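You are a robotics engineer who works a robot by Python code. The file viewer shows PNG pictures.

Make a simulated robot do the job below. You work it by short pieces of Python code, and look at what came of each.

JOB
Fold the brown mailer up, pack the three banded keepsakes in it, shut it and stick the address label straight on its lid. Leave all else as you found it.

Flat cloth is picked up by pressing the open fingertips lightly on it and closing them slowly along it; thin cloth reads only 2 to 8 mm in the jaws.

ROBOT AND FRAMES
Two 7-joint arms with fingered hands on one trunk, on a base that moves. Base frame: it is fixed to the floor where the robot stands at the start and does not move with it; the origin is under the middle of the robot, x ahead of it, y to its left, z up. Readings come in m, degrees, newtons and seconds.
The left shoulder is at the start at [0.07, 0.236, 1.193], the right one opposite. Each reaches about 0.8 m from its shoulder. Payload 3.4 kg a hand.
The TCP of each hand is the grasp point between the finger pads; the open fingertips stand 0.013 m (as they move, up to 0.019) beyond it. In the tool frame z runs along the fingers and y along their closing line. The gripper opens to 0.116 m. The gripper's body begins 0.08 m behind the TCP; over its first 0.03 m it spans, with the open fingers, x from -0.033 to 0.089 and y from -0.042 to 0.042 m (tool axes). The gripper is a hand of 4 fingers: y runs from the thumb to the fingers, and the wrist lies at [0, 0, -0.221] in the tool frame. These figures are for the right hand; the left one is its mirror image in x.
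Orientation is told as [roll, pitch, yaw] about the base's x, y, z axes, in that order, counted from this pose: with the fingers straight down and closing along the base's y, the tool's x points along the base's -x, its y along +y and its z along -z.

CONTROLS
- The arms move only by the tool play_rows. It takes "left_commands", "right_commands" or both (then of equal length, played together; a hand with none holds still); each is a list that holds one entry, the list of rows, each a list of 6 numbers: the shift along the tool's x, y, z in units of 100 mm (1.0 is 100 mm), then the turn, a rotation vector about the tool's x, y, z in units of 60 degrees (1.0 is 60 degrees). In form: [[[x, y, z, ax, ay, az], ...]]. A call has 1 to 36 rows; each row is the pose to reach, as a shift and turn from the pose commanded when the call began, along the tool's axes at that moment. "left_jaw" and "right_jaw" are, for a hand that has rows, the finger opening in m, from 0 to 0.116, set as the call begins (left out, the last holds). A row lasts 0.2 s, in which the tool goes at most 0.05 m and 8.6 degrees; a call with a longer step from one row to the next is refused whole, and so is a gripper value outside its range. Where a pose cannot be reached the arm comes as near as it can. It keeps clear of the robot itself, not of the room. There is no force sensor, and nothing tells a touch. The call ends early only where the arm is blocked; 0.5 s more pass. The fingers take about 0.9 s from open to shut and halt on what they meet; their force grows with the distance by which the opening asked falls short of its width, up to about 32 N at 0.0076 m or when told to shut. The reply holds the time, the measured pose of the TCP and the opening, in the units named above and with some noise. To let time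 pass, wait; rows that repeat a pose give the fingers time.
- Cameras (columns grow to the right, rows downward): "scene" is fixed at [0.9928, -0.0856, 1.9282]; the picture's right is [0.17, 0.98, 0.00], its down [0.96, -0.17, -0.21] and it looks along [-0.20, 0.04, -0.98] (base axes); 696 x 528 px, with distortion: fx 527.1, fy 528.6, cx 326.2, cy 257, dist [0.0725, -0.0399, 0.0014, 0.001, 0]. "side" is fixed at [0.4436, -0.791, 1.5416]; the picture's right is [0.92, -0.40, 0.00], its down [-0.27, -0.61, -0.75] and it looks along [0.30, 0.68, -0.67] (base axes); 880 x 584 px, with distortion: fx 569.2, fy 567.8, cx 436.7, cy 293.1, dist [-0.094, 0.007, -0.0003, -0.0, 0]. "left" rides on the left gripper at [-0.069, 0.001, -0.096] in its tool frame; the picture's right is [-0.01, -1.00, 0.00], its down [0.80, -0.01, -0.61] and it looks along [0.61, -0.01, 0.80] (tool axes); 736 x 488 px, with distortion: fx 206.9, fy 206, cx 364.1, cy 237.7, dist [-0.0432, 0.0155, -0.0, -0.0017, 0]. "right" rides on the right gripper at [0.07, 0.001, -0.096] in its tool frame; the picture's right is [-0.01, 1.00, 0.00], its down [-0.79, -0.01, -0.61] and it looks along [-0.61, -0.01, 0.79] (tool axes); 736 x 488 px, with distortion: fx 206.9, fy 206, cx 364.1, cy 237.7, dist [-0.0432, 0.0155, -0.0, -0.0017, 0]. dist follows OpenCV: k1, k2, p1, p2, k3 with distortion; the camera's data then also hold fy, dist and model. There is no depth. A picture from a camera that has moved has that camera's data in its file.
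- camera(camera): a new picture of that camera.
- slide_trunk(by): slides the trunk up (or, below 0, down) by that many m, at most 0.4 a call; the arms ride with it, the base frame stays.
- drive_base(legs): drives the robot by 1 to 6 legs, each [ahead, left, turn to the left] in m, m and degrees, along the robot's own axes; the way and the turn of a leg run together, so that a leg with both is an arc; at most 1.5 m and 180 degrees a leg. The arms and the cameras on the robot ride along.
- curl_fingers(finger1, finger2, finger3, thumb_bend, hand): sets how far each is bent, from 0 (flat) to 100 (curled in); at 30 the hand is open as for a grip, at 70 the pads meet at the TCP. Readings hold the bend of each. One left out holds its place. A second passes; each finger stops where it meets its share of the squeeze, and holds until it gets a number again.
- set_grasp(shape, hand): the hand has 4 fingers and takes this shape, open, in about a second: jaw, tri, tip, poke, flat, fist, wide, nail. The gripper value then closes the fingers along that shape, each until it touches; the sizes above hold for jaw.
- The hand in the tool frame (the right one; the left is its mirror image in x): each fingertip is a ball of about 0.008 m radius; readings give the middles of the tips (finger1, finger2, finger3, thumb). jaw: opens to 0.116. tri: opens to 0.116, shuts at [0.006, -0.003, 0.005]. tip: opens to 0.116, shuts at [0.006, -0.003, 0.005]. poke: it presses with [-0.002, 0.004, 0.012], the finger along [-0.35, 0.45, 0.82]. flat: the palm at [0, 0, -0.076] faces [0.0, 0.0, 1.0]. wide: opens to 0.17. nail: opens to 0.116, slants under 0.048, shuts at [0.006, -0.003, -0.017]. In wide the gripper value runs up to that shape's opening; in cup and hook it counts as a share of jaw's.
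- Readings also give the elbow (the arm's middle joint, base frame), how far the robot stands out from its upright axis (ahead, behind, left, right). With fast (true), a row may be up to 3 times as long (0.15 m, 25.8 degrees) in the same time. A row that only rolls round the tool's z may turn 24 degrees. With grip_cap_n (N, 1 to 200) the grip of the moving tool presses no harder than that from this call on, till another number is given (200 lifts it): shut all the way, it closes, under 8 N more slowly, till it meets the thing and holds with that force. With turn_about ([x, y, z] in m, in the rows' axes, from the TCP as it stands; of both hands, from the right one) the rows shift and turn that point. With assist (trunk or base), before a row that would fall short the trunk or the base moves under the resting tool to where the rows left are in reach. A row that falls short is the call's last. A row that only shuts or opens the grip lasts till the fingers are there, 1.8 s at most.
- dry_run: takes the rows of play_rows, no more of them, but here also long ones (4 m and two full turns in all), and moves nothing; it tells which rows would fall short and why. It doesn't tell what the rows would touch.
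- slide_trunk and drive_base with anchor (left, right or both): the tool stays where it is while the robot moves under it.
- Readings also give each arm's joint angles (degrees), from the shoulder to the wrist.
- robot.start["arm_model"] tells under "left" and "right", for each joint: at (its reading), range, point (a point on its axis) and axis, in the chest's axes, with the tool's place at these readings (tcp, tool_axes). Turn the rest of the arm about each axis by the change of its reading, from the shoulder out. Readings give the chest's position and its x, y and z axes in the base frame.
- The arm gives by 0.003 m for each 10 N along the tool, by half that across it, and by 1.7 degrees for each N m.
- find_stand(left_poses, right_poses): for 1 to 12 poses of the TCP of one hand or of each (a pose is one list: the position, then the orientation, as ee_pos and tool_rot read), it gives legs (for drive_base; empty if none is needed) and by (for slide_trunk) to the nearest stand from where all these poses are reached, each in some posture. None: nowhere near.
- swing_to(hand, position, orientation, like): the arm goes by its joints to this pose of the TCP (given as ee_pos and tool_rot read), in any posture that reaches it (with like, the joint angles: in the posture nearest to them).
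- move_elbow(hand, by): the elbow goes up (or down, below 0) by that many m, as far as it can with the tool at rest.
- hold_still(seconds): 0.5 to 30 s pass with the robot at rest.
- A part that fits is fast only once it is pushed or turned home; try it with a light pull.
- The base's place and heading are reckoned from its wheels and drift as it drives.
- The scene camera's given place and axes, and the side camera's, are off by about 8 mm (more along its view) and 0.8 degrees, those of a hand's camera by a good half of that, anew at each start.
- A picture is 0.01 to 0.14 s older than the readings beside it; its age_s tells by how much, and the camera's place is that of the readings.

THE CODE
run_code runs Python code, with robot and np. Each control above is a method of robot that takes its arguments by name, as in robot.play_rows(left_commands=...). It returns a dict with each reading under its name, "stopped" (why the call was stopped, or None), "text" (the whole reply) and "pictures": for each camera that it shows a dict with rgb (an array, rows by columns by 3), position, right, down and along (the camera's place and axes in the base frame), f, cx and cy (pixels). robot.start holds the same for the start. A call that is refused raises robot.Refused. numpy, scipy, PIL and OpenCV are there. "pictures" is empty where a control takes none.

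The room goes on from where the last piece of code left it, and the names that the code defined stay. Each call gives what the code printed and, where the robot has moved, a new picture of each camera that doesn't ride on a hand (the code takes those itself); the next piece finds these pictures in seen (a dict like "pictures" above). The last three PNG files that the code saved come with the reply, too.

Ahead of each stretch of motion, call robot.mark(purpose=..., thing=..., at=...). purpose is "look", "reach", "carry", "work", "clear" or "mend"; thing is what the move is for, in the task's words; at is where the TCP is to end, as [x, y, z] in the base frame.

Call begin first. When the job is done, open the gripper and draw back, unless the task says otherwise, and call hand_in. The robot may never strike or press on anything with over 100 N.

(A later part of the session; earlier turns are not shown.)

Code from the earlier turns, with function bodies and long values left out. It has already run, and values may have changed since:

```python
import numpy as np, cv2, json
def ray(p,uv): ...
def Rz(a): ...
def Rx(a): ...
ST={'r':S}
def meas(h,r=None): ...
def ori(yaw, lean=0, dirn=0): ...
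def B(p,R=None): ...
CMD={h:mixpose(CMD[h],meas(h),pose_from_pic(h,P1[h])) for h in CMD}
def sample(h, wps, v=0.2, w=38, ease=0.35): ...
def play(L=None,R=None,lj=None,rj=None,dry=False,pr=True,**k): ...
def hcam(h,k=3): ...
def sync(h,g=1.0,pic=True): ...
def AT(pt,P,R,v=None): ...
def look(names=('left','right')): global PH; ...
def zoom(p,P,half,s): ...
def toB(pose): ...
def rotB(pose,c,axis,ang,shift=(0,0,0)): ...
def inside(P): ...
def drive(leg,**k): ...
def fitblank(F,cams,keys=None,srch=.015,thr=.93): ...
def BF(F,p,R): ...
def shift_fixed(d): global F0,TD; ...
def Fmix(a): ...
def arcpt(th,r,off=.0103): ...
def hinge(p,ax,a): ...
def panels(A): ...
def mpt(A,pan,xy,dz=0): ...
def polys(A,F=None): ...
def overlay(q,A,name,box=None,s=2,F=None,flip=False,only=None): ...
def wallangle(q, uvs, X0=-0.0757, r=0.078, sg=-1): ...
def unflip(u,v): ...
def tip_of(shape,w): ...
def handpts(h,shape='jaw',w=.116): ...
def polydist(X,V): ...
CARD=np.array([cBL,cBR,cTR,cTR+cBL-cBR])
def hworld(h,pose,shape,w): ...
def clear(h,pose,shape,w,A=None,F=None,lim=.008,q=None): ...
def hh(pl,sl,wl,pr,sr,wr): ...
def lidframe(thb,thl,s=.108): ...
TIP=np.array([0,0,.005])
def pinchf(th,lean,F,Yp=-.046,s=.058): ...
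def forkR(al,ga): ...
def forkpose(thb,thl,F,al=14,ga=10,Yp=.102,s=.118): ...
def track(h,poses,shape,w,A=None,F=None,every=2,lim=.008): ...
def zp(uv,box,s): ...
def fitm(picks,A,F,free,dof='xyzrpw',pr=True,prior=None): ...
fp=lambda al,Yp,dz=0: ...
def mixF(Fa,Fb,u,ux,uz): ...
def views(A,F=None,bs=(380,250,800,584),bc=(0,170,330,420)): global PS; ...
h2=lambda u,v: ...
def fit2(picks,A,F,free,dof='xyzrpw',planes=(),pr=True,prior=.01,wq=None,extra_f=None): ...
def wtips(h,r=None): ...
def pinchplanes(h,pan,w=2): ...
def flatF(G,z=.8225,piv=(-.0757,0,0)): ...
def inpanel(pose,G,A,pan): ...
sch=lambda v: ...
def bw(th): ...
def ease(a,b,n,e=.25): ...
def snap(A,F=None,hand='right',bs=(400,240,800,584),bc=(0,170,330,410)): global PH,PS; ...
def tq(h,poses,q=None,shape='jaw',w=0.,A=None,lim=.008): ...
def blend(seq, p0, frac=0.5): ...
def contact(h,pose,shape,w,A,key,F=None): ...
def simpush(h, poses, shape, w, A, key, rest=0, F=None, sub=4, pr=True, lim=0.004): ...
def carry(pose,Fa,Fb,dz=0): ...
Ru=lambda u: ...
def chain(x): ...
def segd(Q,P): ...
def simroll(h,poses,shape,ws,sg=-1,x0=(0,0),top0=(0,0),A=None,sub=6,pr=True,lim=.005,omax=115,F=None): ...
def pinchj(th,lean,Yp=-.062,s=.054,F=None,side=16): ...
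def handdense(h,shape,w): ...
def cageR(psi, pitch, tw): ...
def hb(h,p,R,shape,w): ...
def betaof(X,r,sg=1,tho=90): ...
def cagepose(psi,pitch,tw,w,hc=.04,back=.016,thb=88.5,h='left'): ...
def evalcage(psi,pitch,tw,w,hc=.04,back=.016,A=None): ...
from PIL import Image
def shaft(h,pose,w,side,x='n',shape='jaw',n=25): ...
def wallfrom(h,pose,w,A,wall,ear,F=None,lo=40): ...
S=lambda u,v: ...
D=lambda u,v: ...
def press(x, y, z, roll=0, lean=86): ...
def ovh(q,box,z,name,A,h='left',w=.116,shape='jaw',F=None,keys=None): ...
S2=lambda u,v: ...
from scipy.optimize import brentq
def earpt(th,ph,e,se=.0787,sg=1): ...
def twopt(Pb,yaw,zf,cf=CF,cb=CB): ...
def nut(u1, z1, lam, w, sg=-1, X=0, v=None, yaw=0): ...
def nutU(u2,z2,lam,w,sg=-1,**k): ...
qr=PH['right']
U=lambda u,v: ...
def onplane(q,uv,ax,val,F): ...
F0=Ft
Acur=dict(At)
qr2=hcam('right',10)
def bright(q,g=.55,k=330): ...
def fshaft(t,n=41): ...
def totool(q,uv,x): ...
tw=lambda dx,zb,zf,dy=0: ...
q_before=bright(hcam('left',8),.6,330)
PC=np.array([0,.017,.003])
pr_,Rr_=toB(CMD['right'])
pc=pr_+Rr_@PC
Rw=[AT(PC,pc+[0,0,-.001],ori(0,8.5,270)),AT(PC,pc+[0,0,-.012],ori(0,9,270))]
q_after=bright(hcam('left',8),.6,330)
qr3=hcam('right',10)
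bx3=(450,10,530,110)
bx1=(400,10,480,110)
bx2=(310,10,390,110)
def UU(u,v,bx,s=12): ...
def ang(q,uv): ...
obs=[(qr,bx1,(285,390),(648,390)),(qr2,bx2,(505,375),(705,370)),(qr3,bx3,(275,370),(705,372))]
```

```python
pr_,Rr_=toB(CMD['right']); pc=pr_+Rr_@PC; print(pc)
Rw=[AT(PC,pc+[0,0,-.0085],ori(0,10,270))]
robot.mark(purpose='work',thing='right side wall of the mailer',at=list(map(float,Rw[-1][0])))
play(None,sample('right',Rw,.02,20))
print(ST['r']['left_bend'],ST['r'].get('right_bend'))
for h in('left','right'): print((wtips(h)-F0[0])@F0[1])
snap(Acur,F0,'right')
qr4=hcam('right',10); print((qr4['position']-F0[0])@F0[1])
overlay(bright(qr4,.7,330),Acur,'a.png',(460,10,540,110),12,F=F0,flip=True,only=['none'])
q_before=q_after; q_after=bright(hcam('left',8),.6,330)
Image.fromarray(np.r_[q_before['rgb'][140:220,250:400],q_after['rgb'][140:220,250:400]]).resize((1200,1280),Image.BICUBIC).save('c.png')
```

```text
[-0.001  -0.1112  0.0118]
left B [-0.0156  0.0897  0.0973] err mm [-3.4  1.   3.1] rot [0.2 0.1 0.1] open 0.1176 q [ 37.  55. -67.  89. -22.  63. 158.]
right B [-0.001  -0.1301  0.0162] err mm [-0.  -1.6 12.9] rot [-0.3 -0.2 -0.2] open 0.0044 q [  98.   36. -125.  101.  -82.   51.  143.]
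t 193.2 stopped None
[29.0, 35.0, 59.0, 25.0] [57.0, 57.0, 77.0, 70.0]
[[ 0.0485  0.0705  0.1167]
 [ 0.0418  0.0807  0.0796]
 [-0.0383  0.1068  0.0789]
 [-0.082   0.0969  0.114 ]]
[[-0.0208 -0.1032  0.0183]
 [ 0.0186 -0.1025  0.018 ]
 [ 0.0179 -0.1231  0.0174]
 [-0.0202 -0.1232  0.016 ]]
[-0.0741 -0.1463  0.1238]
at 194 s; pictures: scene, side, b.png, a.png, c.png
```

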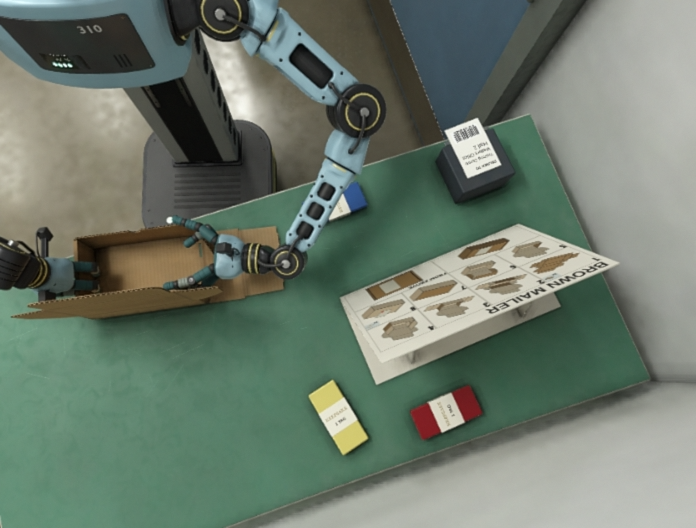

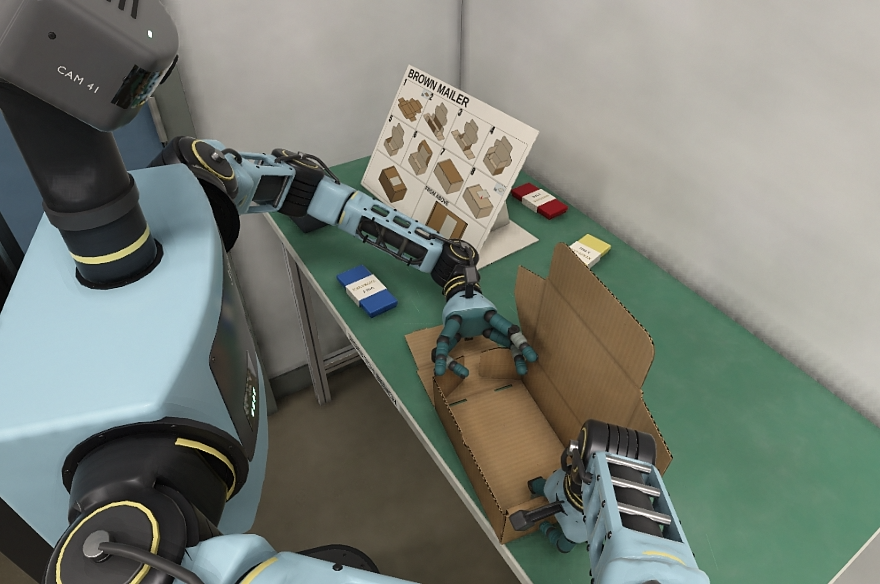

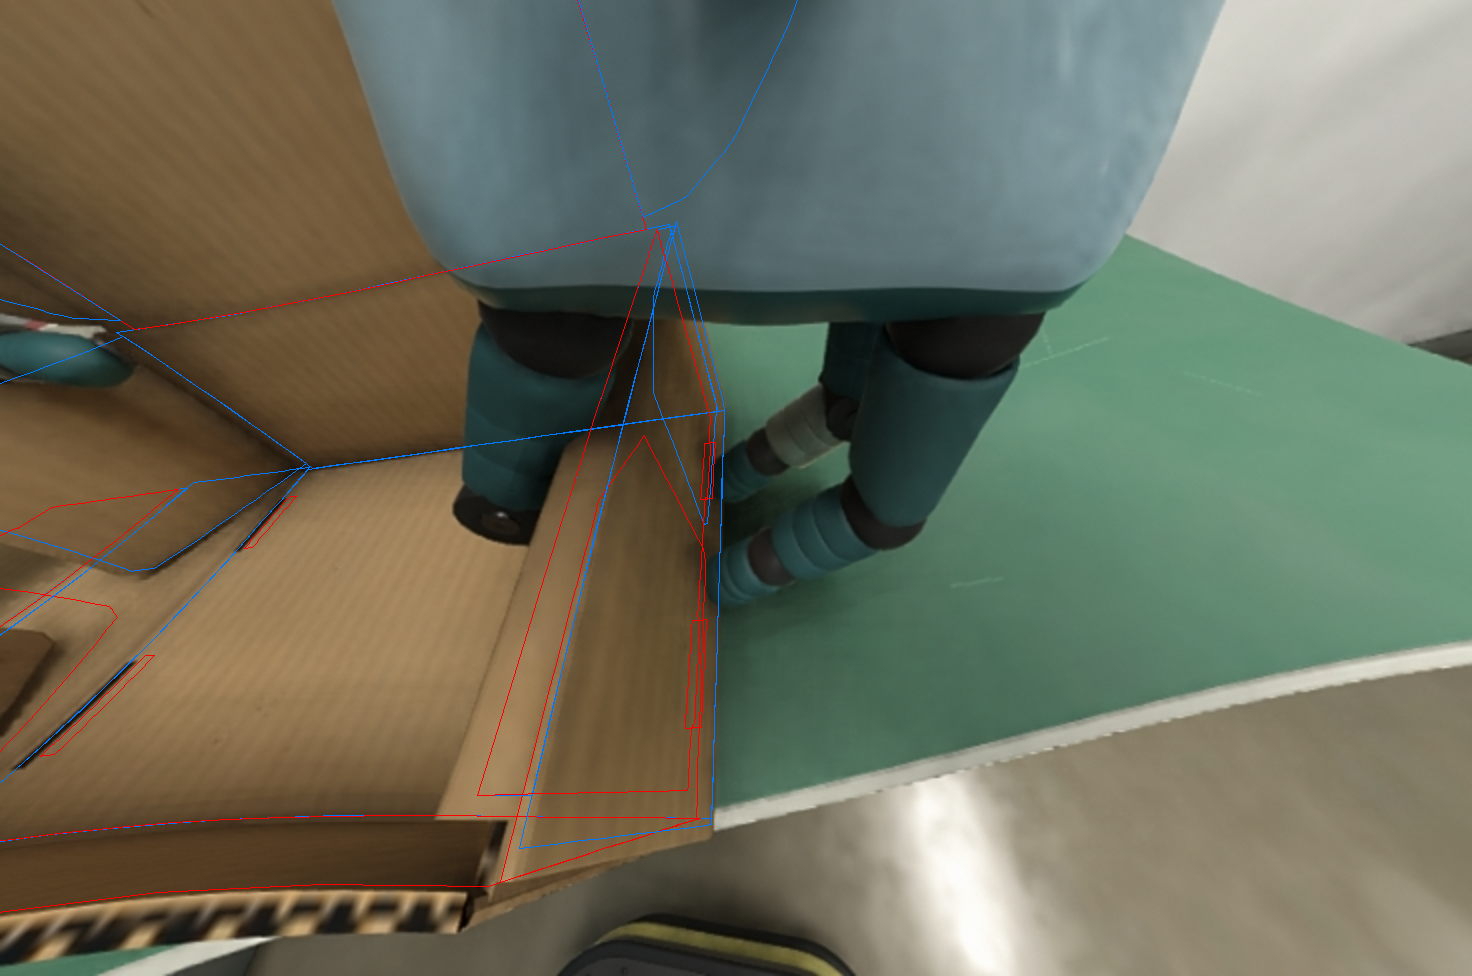

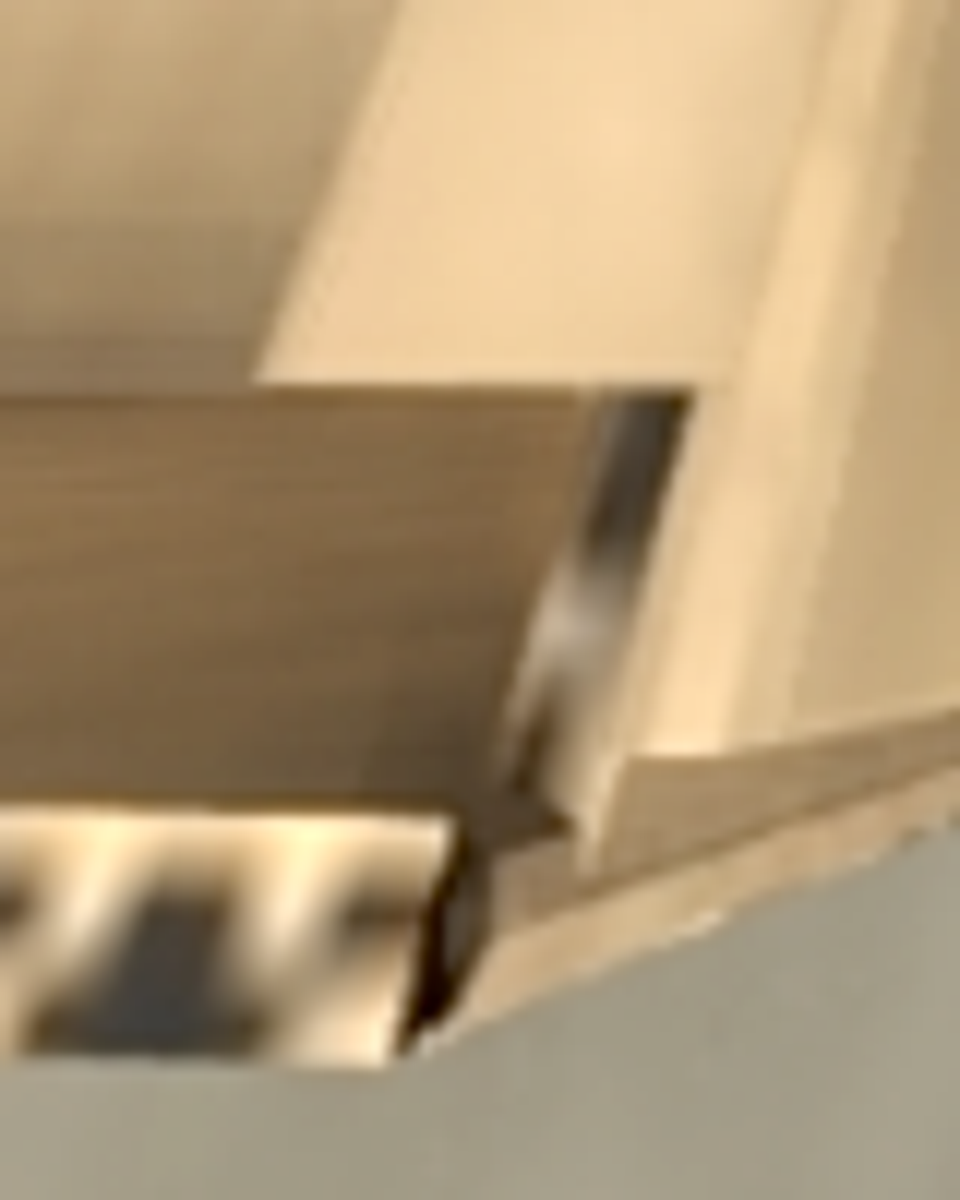

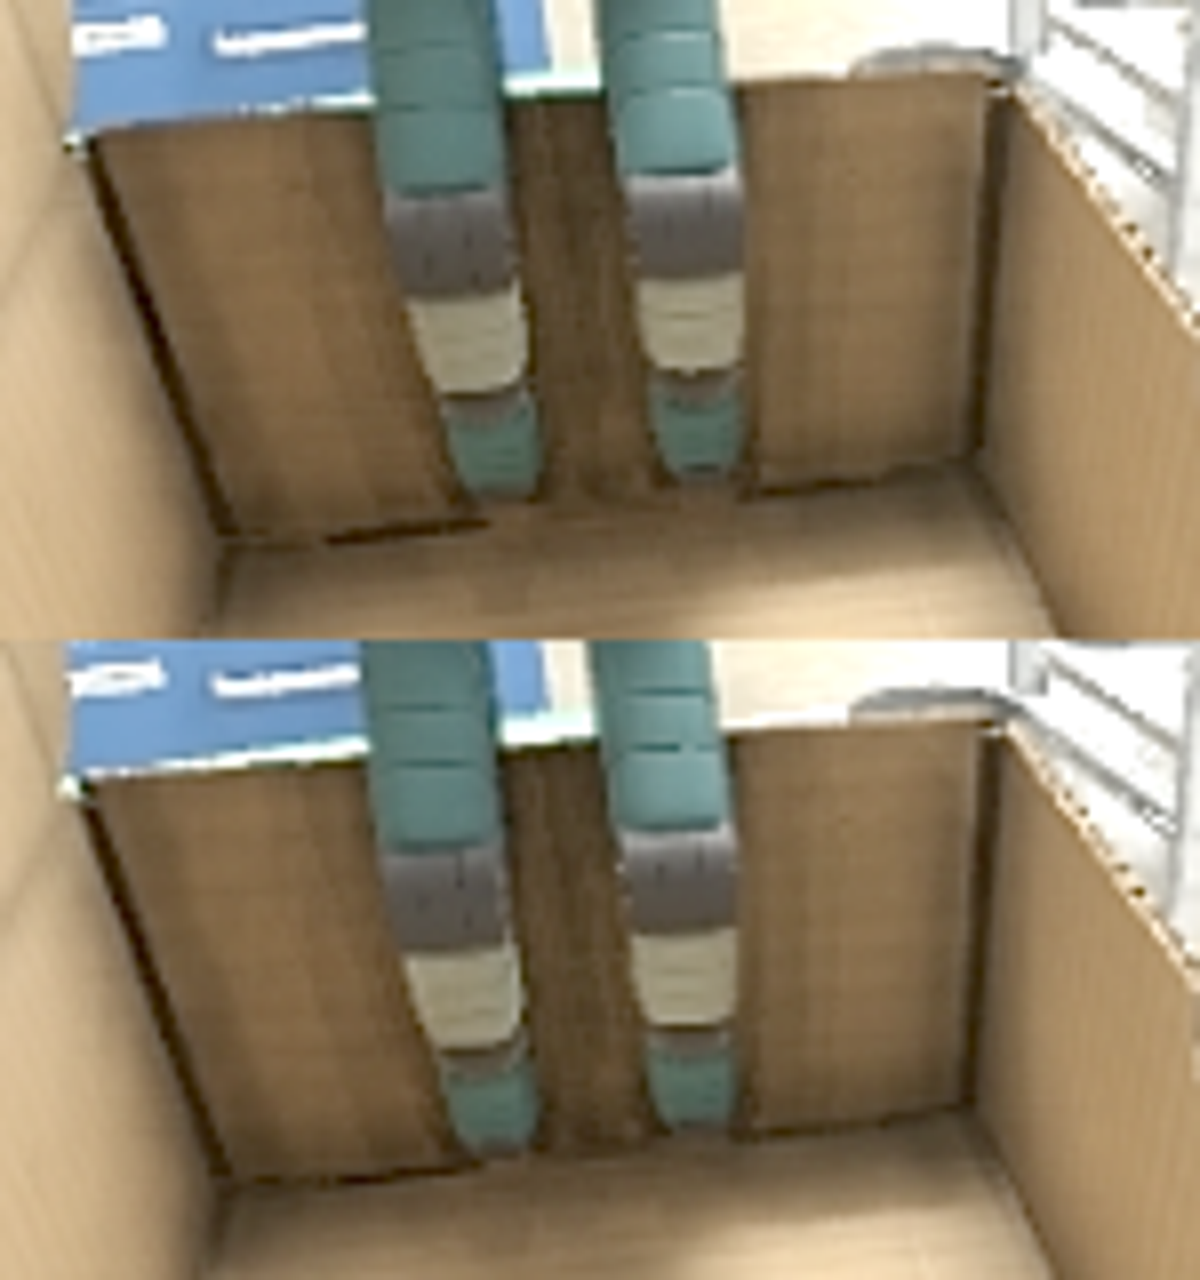

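```python
bx4=(460,10,540,110)
def tilt(q,bx,a,b,L=.0063,z0=.080):
    ta,c=ang(q,UU(*a,bx)); tb,_=ang(q,UU(*b,bx)); Yb=c[1]+tb*(c[2]-z0); sp=c[1]+ta*(c[2]-z0)-Yb
    return sp,ta,np.degrees(np.arctan(ta)-np.arccos(min(1,abs(sp)/(L*np.hypot(1,ta)))))
print(tilt(qr4,bx4,(290,378),(732,378)),tilt(qr3,bx3,(275,370),(705,372)))
# silhouette to the outer wall's crease line, both states
print(tilt(qr4,bx4,(255,380),(732,378)),tilt(qr3,bx3,(217,372),(705,372)))
for q in(q_before,q_after):
    im=q['rgb'].astype(float).sum(2); print(im[148:162,275:295:5].astype(int).T); print(im[200:212,[283,287,298,302,352,360,366]].astype(int).T)
```

```text
(np.float64(0.007805573607735761), np.float64(0.8391661574296475), np.float64(21.639774113874466)) (np.float64(0.007757338011569442), np.float64(0.7873742338288224), np.float64(23.553022105407337))
(np.float64(0.00842856411655167), np.float64(0.8533818175069795), np.float64(40.47683892662141)) (np.float64(0.008820298346568112), np.float64(0.8107039064669187), np.float64(39.03181708863168))
[[452 460 462 466 469 472 388 297 274 282 293 304 300 309]
 [453 472 468 461 464 555 379 277 284 294 304 313 317 324]
 [461 462 461 457 445 544 330 263 281 286 297 304 300 302]
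 [456 455 450 427 670 434 204 256 261 261 260 268 269 262]]
[[208 197 181 173 171 179 155 173 131 168 195 187]
 [254 243 233 223 213 219 187 183 159 187 186 203]
 [225 208 183 197 210 162  81 160 223 210 225 244]
 [232 208 183 206 216 128  77 225 212 221 232 237]
 [ 93 147 213 233 243 254 266 295 324 346 372 403]
 [155 208 219 243 261 276 310 325 346 381 414 484]
 [181 196 202 210 221 256 289 312 349 367 423 515]]
[[454 461 466 469 470 458 508 756 412 252 301 297 308 309]
 [424 475 475 474 451 397 761 648 237 289 306 312 315 326]
 [463 462 465 455 418 668 765 271 222 266 271 288 295 302]
 [456 454 452 435 470 743 682 160 218 254 255 257 267 269]]
[[214 199 185 181 171 177 180  86 145 150 185 195]
 [254 238 234 216 206 200 201 139 155 180 184 205]
 [218 206 193 175 171 189 144  93 221 225 228 254]
 [221 213 195 177 191 186  83 202 230 226 234 244]
 [161 136 212 239 243 264 272 302 324 353 377 407]
 [109 188 221 237 248 280 316 327 346 381 419 485]
 [176 200 202 208 212 247 266 299 330 354 383 485]]
at 194 s; pictures: none, as the robot has not moved
```

```python
pr_,Rr_=toB(CMD['right']); pc=pr_+Rr_@PC; print(pc)
Rw=[AT(PC,pc+[0,0,-.0045],ori(0,10,270))]
robot.mark(purpose='work',thing='right side wall of the mailer',at=list(map(float,Rw[-1][0])))
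play(None,sample('right',Rw,.02,20))
print(ST['r']['left_bend'],ST['r'].get('right_bend'))
for h in('left','right'): print((wtips(h)-F0[0])@F0[1])
qr5=hcam('right',10); print((qr5['position']-F0[0])@F0[1])
overlay(bright(qr5,.7,330),Acur,'a.png',(460,10,540,110),12,F=F0,flip=True,only=['none'])
q_before=q_after; q_after=bright(hcam('left',8),.6,330)
Image.fromarray(np.r_[q_before['rgb'][140:220,250:400],q_after['rgb'][140:220,250:400]]).resize((1200,1280),Image.BICUBIC).save('c.png')
```

```text
[-0.001  -0.1112  0.0033]
left B [-0.0158  0.0897  0.0975] err mm [-3.6  1.   3.3] rot [0.2 0.1 0.3] open 0.1176 q [ 37.  55. -67.  89. -22.  63. 158.]
right B [-0.0007 -0.1302  0.0141] err mm [ 0.3 -1.8 15.3] rot [-0.4 -0.4 -0.3] open 0.0048 q [  98.   36. -125.  101.  -83.   51.  144.]
t 194.6 stopped None
[29.0, 35.0, 59.0, 25.0] [57.0, 57.0, 78.0, 70.0]
[[ 0.0483  0.0707  0.117 ]
 [ 0.0416  0.0809  0.0798]
 [-0.0386  0.1067  0.0791]
 [-0.0822  0.0966  0.1141]]
[[-0.0196 -0.102   0.0158]
 [ 0.019  -0.1027  0.016 ]
 [ 0.0183 -0.1229  0.0158]
 [-0.0199 -0.1233  0.0138]]
[-0.0743 -0.1463  0.1218]
at 195 s; pictures: scene, side, a.png, c.png
```

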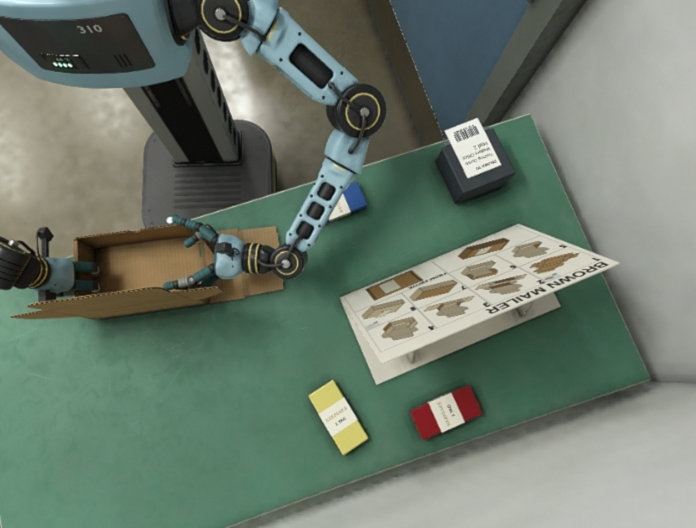

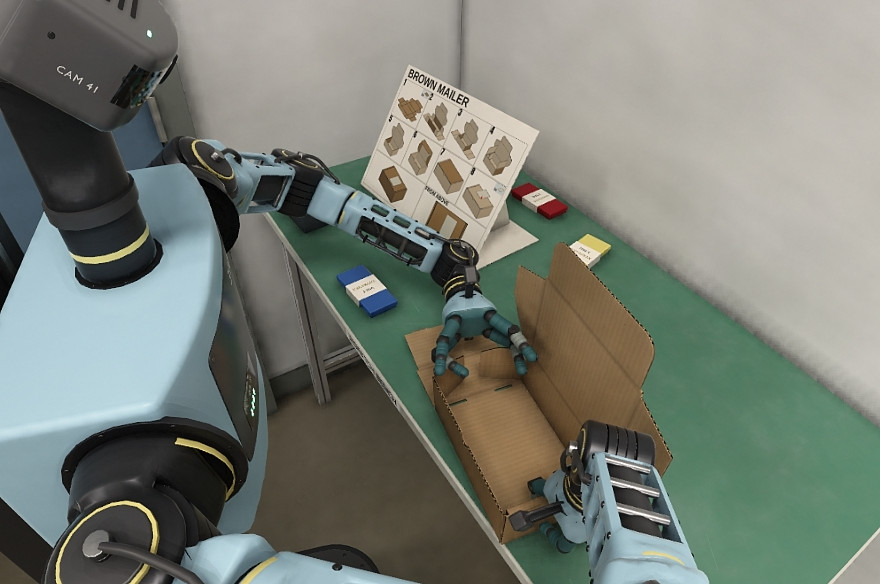

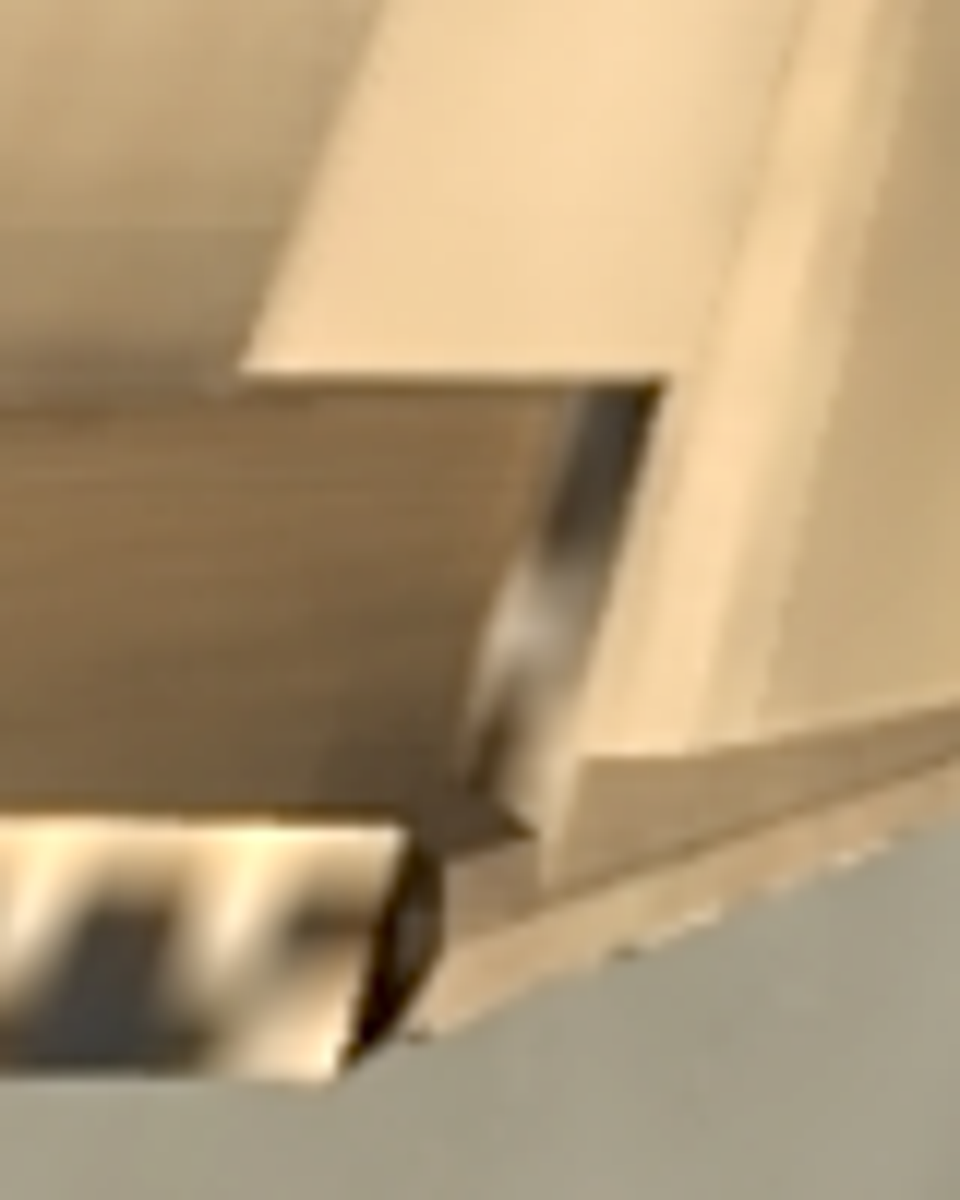

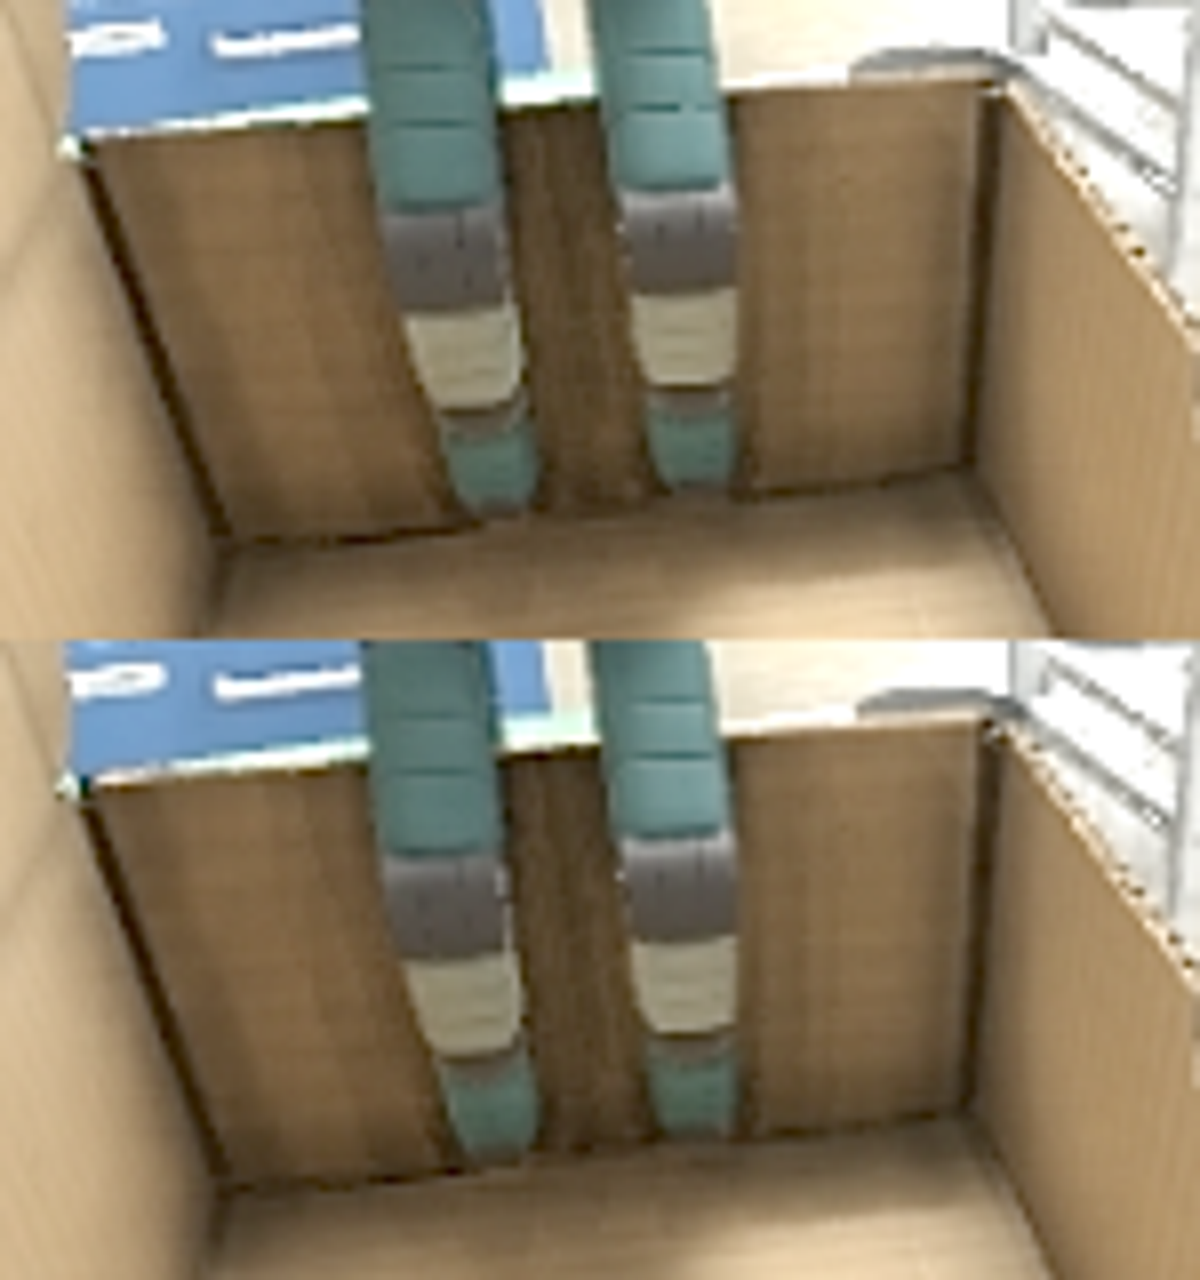

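```python
print(tilt(qr5,bx4,(238,372),(695,372)))
pm,Rm=toB(meas('right')); pcm=pm+Rm@PC; print(pcm)
Rw=[AT(PC,(-.001,-.1115,pcm[2]+.0025),ori(0,8.5,270))]
robot.mark(purpose='work',thing='right side wall of the mailer',at=list(map(float,Rw[-1][0])))
play(None,sample('right',Rw,.04,20),rj=0.0,grip_cap_n=5)
print(ST['r']['left_bend'],ST['r'].get('right_bend'))
for h in('left','right'): print((wtips(h)-F0[0])@F0[1])
snap(Acur,F0,'right')
qr6=hcam('right',10); print((qr6['position']-F0[0])@F0[1])
overlay(bright(qr6,.7,330),Acur,'b.png',(460,10,540,110),12,F=F0,flip=True,only=['none'])
q_before=q_after; q_after=bright(hcam('left',8),.6,330)
Image.fromarray(np.r_[q_before['rgb'][140:220,250:400],q_after['rgb'][140:220,250:400]]).resize((1200,1280),Image.BICUBIC).save('c.png')
```

```text
(np.float64(0.007738381449213044), np.float64(0.8609802505040779), np.float64(19.29372547175236))
[-0.0007 -0.113   0.014 ]
left B [-0.0134  0.0882  0.0975] err mm [-1.1 -0.5  3.3] rot [0.3 0.3 0.3] open 0.1176 q [ 37.  56. -67.  90. -22.  62. 158.]
right B [-0.0025 -0.129   0.0154] err mm [-1.5 -0.3 -1.5] rot [0.  0.2 0.2] open 0.0047 q [  99.   36. -126.  102.  -83.   52.  145.]
t 196.3 stopped None
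[29.0, 35.0, 59.0, 25.0] [55.0, 55.0, 76.0, 70.0]
[[ 0.0509  0.0692  0.1167]
 [ 0.044   0.0794  0.0796]
 [-0.0381  0.1057  0.079 ]
 [-0.0797  0.0951  0.1144]]
[[-0.022  -0.0992  0.016 ]
 [ 0.016  -0.0999  0.0153]
 [ 0.0165 -0.124   0.0146]
 [-0.0217 -0.1246  0.0136]]
[-0.0736 -0.1434  0.124 ]
at 196 s; pictures: scene, side, a.png, b.png, c.png
```

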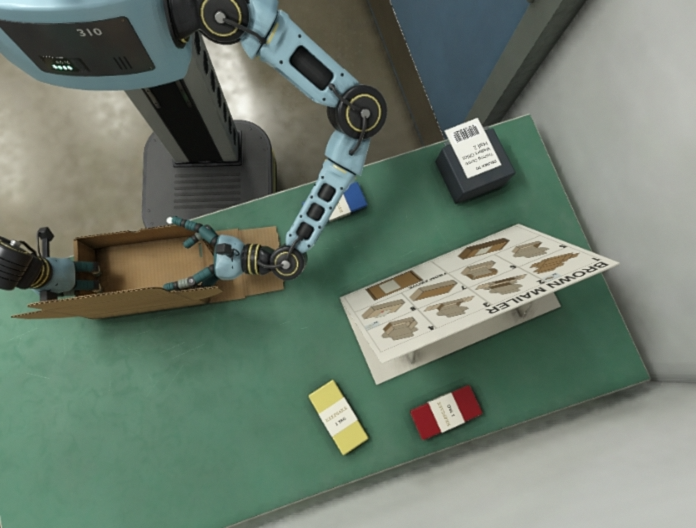

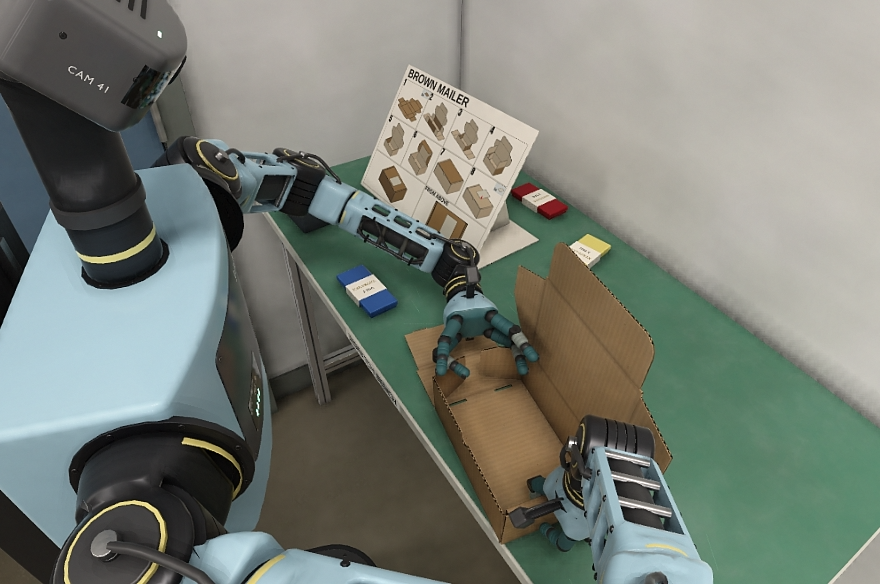

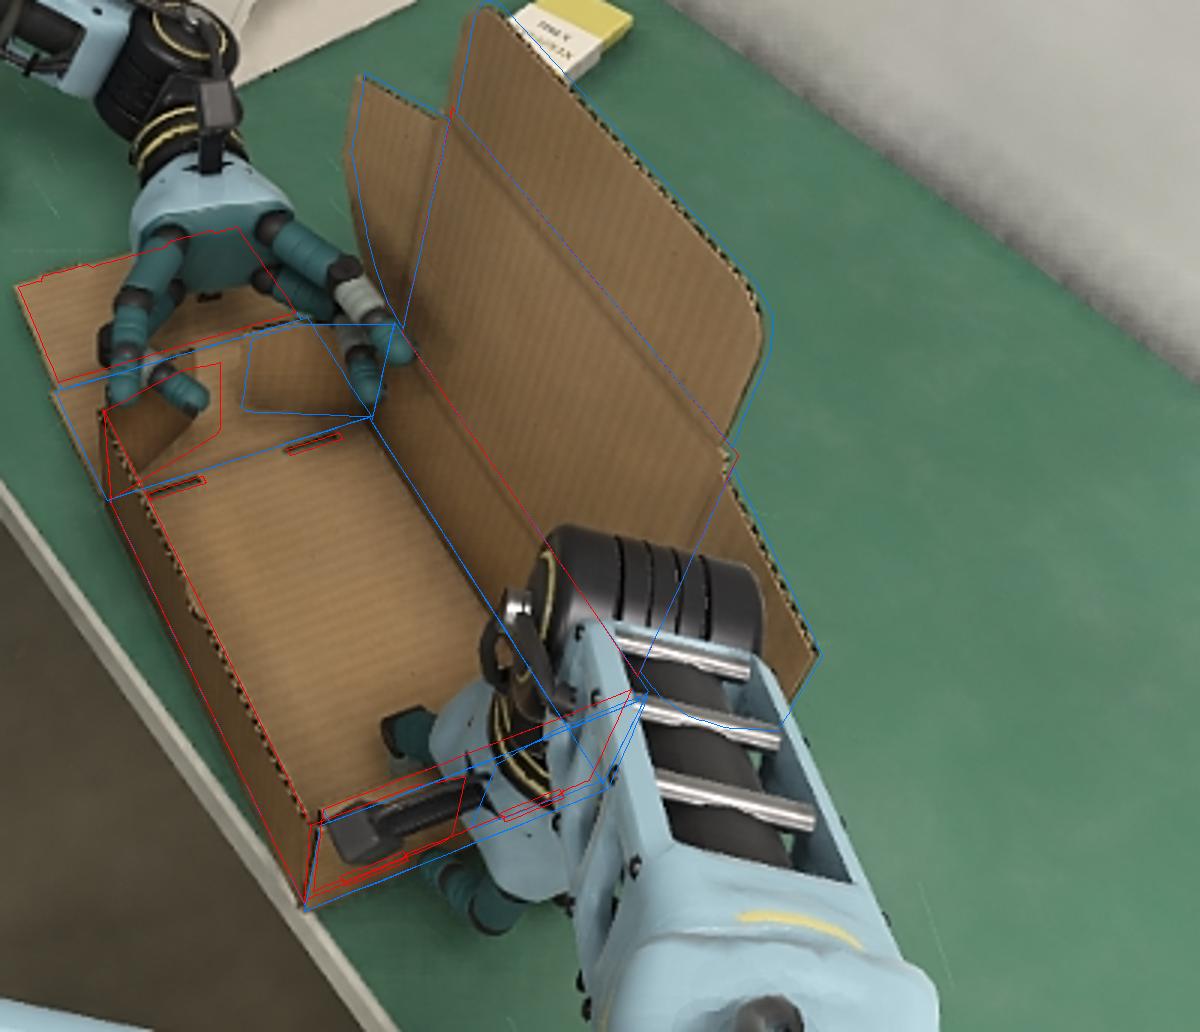

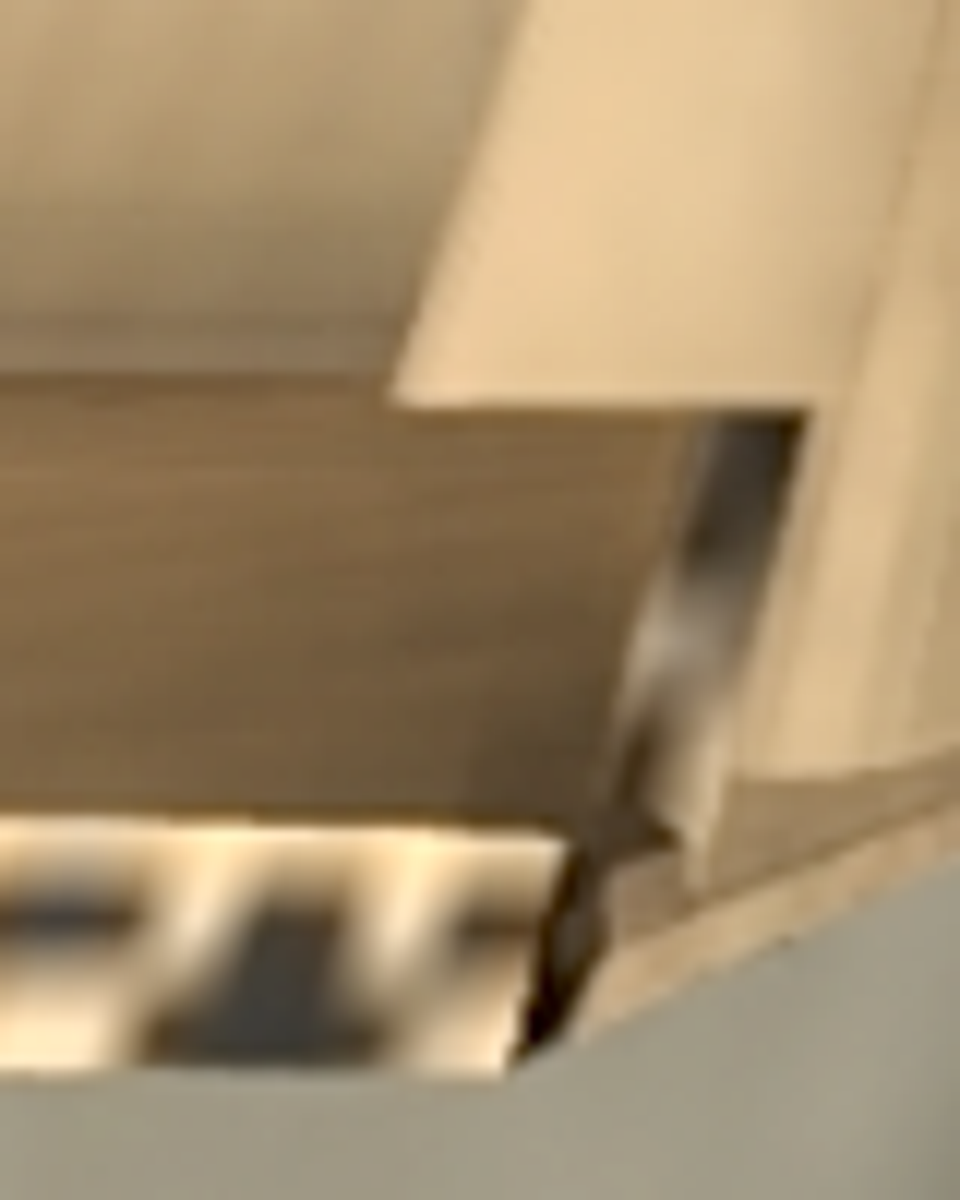

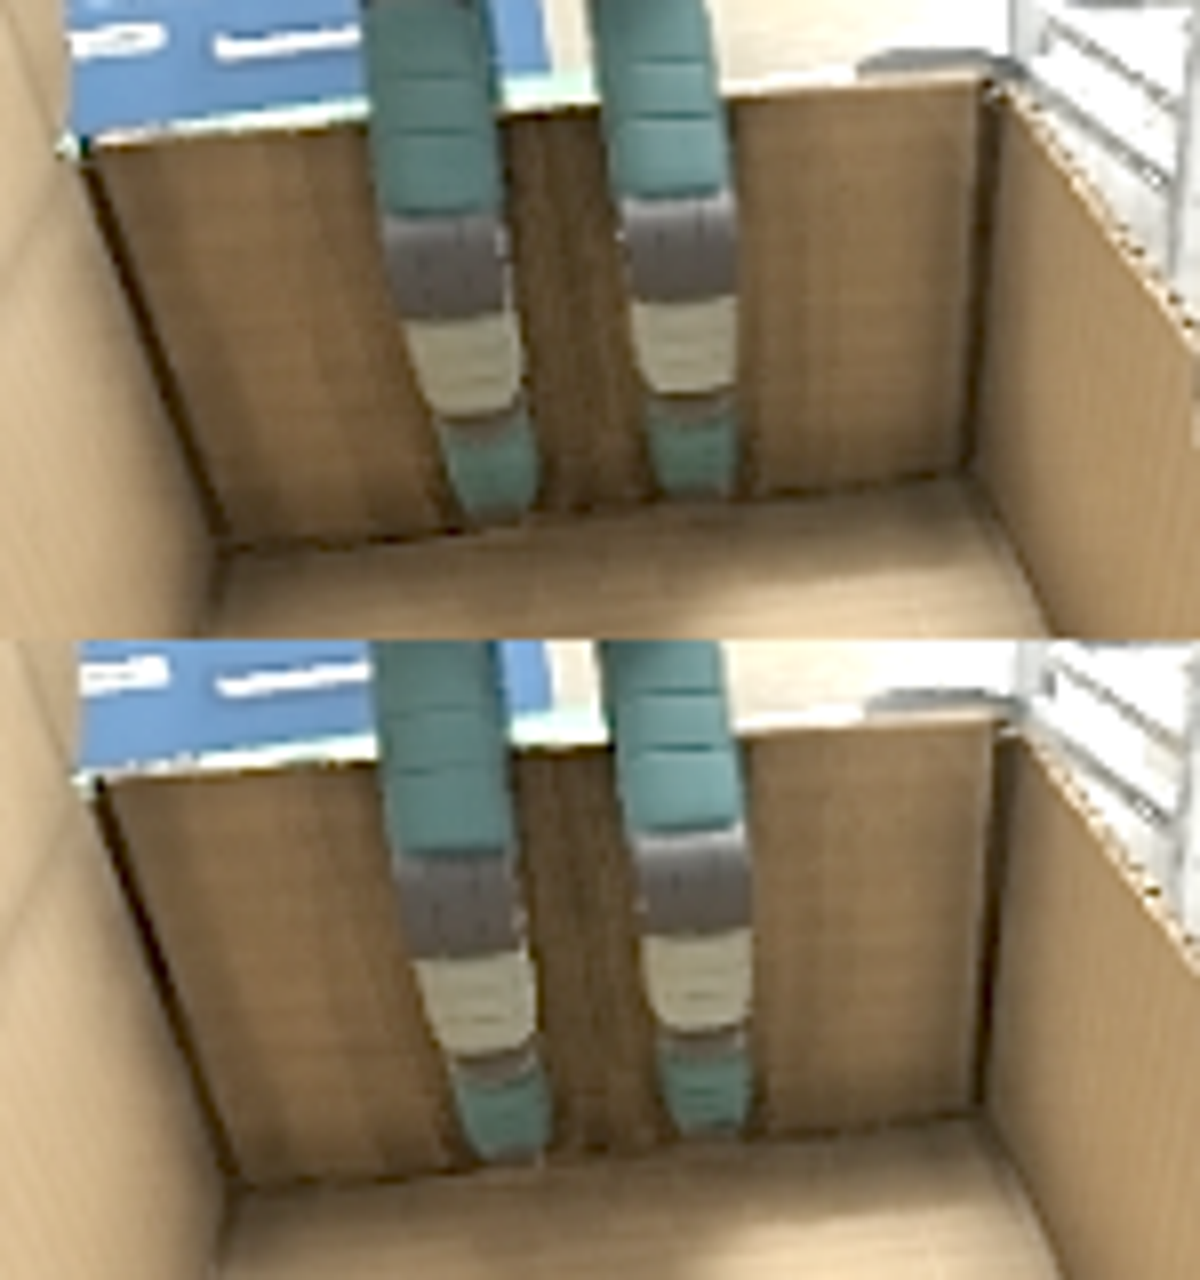

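```python
Acur.update(f=86,b=87,fL=57,bL=68,sR=90,iR=90,oR=90)
F1=(B((.014,0,0)),F0[1]@Rz(6))
def tipF(F,th,lift=0):
    Q=Rx(th); pv=np.array([0,-.119,-.0022]); return F[0]+F[1]@(pv-Q@pv+[0,0,lift]),F[1]@Q
F1t=tipF(F1,7,.001)
def carryF(pose,Fa,Fb): return BF(Fb,Fa[1].T@(pose[0]-Fa[0]),Fa[1].T@pose[1])
def ATF(F,pt,P,R): return BF(F,np.array(P,float)-R@np.array(pt,float),R)
print('edge clearance of the corners',inside([F1[0]+F1[1]@[-.077,y,0] for y in(-.118,.118)]))
pend=F1t[0]+F1t[1]@[0,.268,-.001]; print('pinch point',pend,(pend-F1[0])@F1[1])
Fk=F0; F0=F1
pe=(pend-F1[0])@F1[1]
Lp=[AT(TIP,pe+[0,.045,.045],ori(180,50,90)),AT(TIP,pe+[0,.03,.012],ori(180,50,90)),AT(TIP,pe,ori(180,50,90)),AT(TIP,(0,.265,.028),ori(180,50,90))]
print('L'); q=tq('left',Lp[:1],w=.116); q=tq('left',Lp[1:3],q,w=.03); q=tq('left',Lp[3:],q,w=0.)
q=tq('left',[AT(TIP,(0,.22,.11),ori(180,35,90)),AT(TIP,(0,.135,.145),ori(180,12,90))],q,w=0.)
q=tq('left',[nutU(-.092,.10,62,.06,sg=1),nutU(-.035,.122,66,.06,sg=1),nut(-.011,.055,54,.06,sg=1),nut(-.0115,.05,18,.06,sg=1),nut(-.013,.043,7,.06,sg=1),AT(TIP,(0,.115,.02),ori(180,17,90))],q,w=.06)
print('R'); IT=np.array([0,-.066,.005])
q=tq('right',[carryF(CMD['right'],Fk,F1t),AT(IT,(0,.045,.1),ori(0,10,270)),AT(IT,(0,.045,.012),ori(0,19,270)),AT(IT,(0,-.015,.008),ori(0,19,270)),AT(IT,(0,-.015,.008),ori(0,38,270))],w=.116,A=Acur)
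F0=Fk; print(CARD)
```

```text
edge clearance of the corners [0.0227 0.0414]
pinch point [ 0.7331 -0.1659  0.8697] [-0.      0.265   0.0472]
L
   [ 42.  95. -69. 106. -36.  55.  82.] 0.0 0.0 []
   [ 40.  90. -70. 104. -37.  51.  81.] 0.0 0.0 []
   [ 40.  87. -71. 106. -41.  47.  85.] 0.0 0.0 []
   [ 39.  85. -72. 103. -41.  46.  83.] 0.0 0.0 []
   [ 52.  84. -65. 121. -73.  57. 128.] 0.0 0.0 []
   [ 73.  54. -72. 119. -94.  87. 165.] 0.0 0.0 []
   [ 43.  84. -76. 104. -26.  47.  73.] 0.0 0.0 []
   [ 45.  79. -76. 109. -27.  41.  78.] 0.0 0.0 []
   [ 59.  70. -84. 115. -61.  34. 117.] 0.0 0.0 []
   [ 77.  50. -93. 114. -98.  64. 165.] 0.0 0.0 []
   [  80.   41.  -96.  109. -100.   74.  171.] 0.0 0.0 []
   [  74.   52.  -96.  112. -101.   60.  163.] 0.0 0.0 ['table:tip-n 3']
R
   [  93.   37. -119.   92.  -74.   53.  124.] 0.0 0.0 ['table:tip-c -11', 'fR:prox+c 3', 'bR:prox+n 4', 'oR:prox+n -1', 'sR:prox+n -5', 'iR:prox+n -5']
   [ 102.   -2. -110.   79.  -69.   63.  153.] 0.0 0.0 []
   [  91.    3. -114.   80.  -73.   50.  148.] 0.0 0.0 ['table:tip-c 6', 'base:tip-c 3', 'fL:mid+c -2']
   [  92.   13. -116.   87.  -73.   49.  144.] 0.0 0.0 ['table:tip-c 2', 'base:tip-c -1']
   [  83.   28. -106.   90.  -64.   44.  124.] 0.0 0.0 ['table:tip-c 2', 'base:tip-c -1']
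[[ 0.7625  0.3745  0.82  ]
 [ 0.8505 -0.0353  0.82  ]
 [ 0.9991 -0.0049  1.0842]
 [ 0.9111  0.4049  1.0842]]
at 196 s; pictures: none, as the robot has not moved
```

```python
F1=(B((.022,0,0)),F0[1]@Rz(0)); F1t=tipF(F1,7,.001)
print('edge clearance of the corners',inside([F1[0]+F1[1]@[-.077,y,0] for y in(-.118,.118)]))
pend=F1t[0]+F1t[1]@[0,.268,-.001]; pe=(pend-F0[0])@F0[1]; print(pe)
pl,Rl=toB(CMD['left'])
Lw=[B(pl+[-.002,.004,.02],Rl)+(.06,),B(pl+[.002,.09,.035],Rz(-4)@ori(262,78,90))+(.16,),AT(TIP,pe+[0,.05,.048],ori(180,52,90))]
Ls=sample('left',Lw,.16,40); print(len(Ls))
track('left',Ls,'jaw',.116,Acur,F0,every=2)
R0c=AT(PC,(-.001,-.1115,.0165),ori(0,9.5,270))
Rw=[R0c,carryF(R0c,F0,tipF((B((.004,0,0)),F0[1]),3,.001)),carryF(R0c,F0,F1t)]
Rs=[CMD['right']]*5+sample('right',Rw,.03,10); print(len(Rs))
play(Ls,Rs,dry=True)
```

```text
edge clearance of the corners [0.0194 0.0625]
[0.022  0.265  0.0472]
17
  l 0 [ 38.  55. -67.  89. -22.  63. 157.] 0.0 0.0 ['f:tip-n -6', 'fL:mid-n -7', 'bL:prox+n -6']
  l 2 [ 38.  60. -65.  95. -22.  61. 159.] 0.0 0.0 []
  l 4 [ 36.  72. -63.  99. -20.  61. 154.] 0.0 0.0 []
  l 6 [ 37.  76. -61.  97. -23.  66. 144.] 0.0 0.0 []
  l 8 [ 38.  77. -60.  94. -28.  71. 132.] 0.0 0.0 []
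  l 10 [ 39.  79. -58.  91. -32.  74. 119.] 0.0 0.0 []
  l 12 [ 39.  80. -57.  90. -36.  74. 105.] 0.0 0.0 []
  l 14 [ 38.  82. -56.  90. -39.  72.  91.] 0.0 0.0 []
  l 16 [ 37.  83. -56.  90. -41.  69.  82.] 0.0 0.0 []
12
17 rows: every row is in reach
left fingertips at the last pose, as now bent (base frame): [[0.75, -0.157, 0.972], [0.788, -0.149, 0.969], [0.791, -0.088, 0.907], [0.754, -0.075, 0.867]]
right fingertips at the last pose, as now bent (base frame): [[0.73, -0.531, 0.844], [0.768, -0.533, 0.842], [0.767, -0.557, 0.838], [0.729, -0.556, 0.836]]
at 196 s; pictures: scene, side
```

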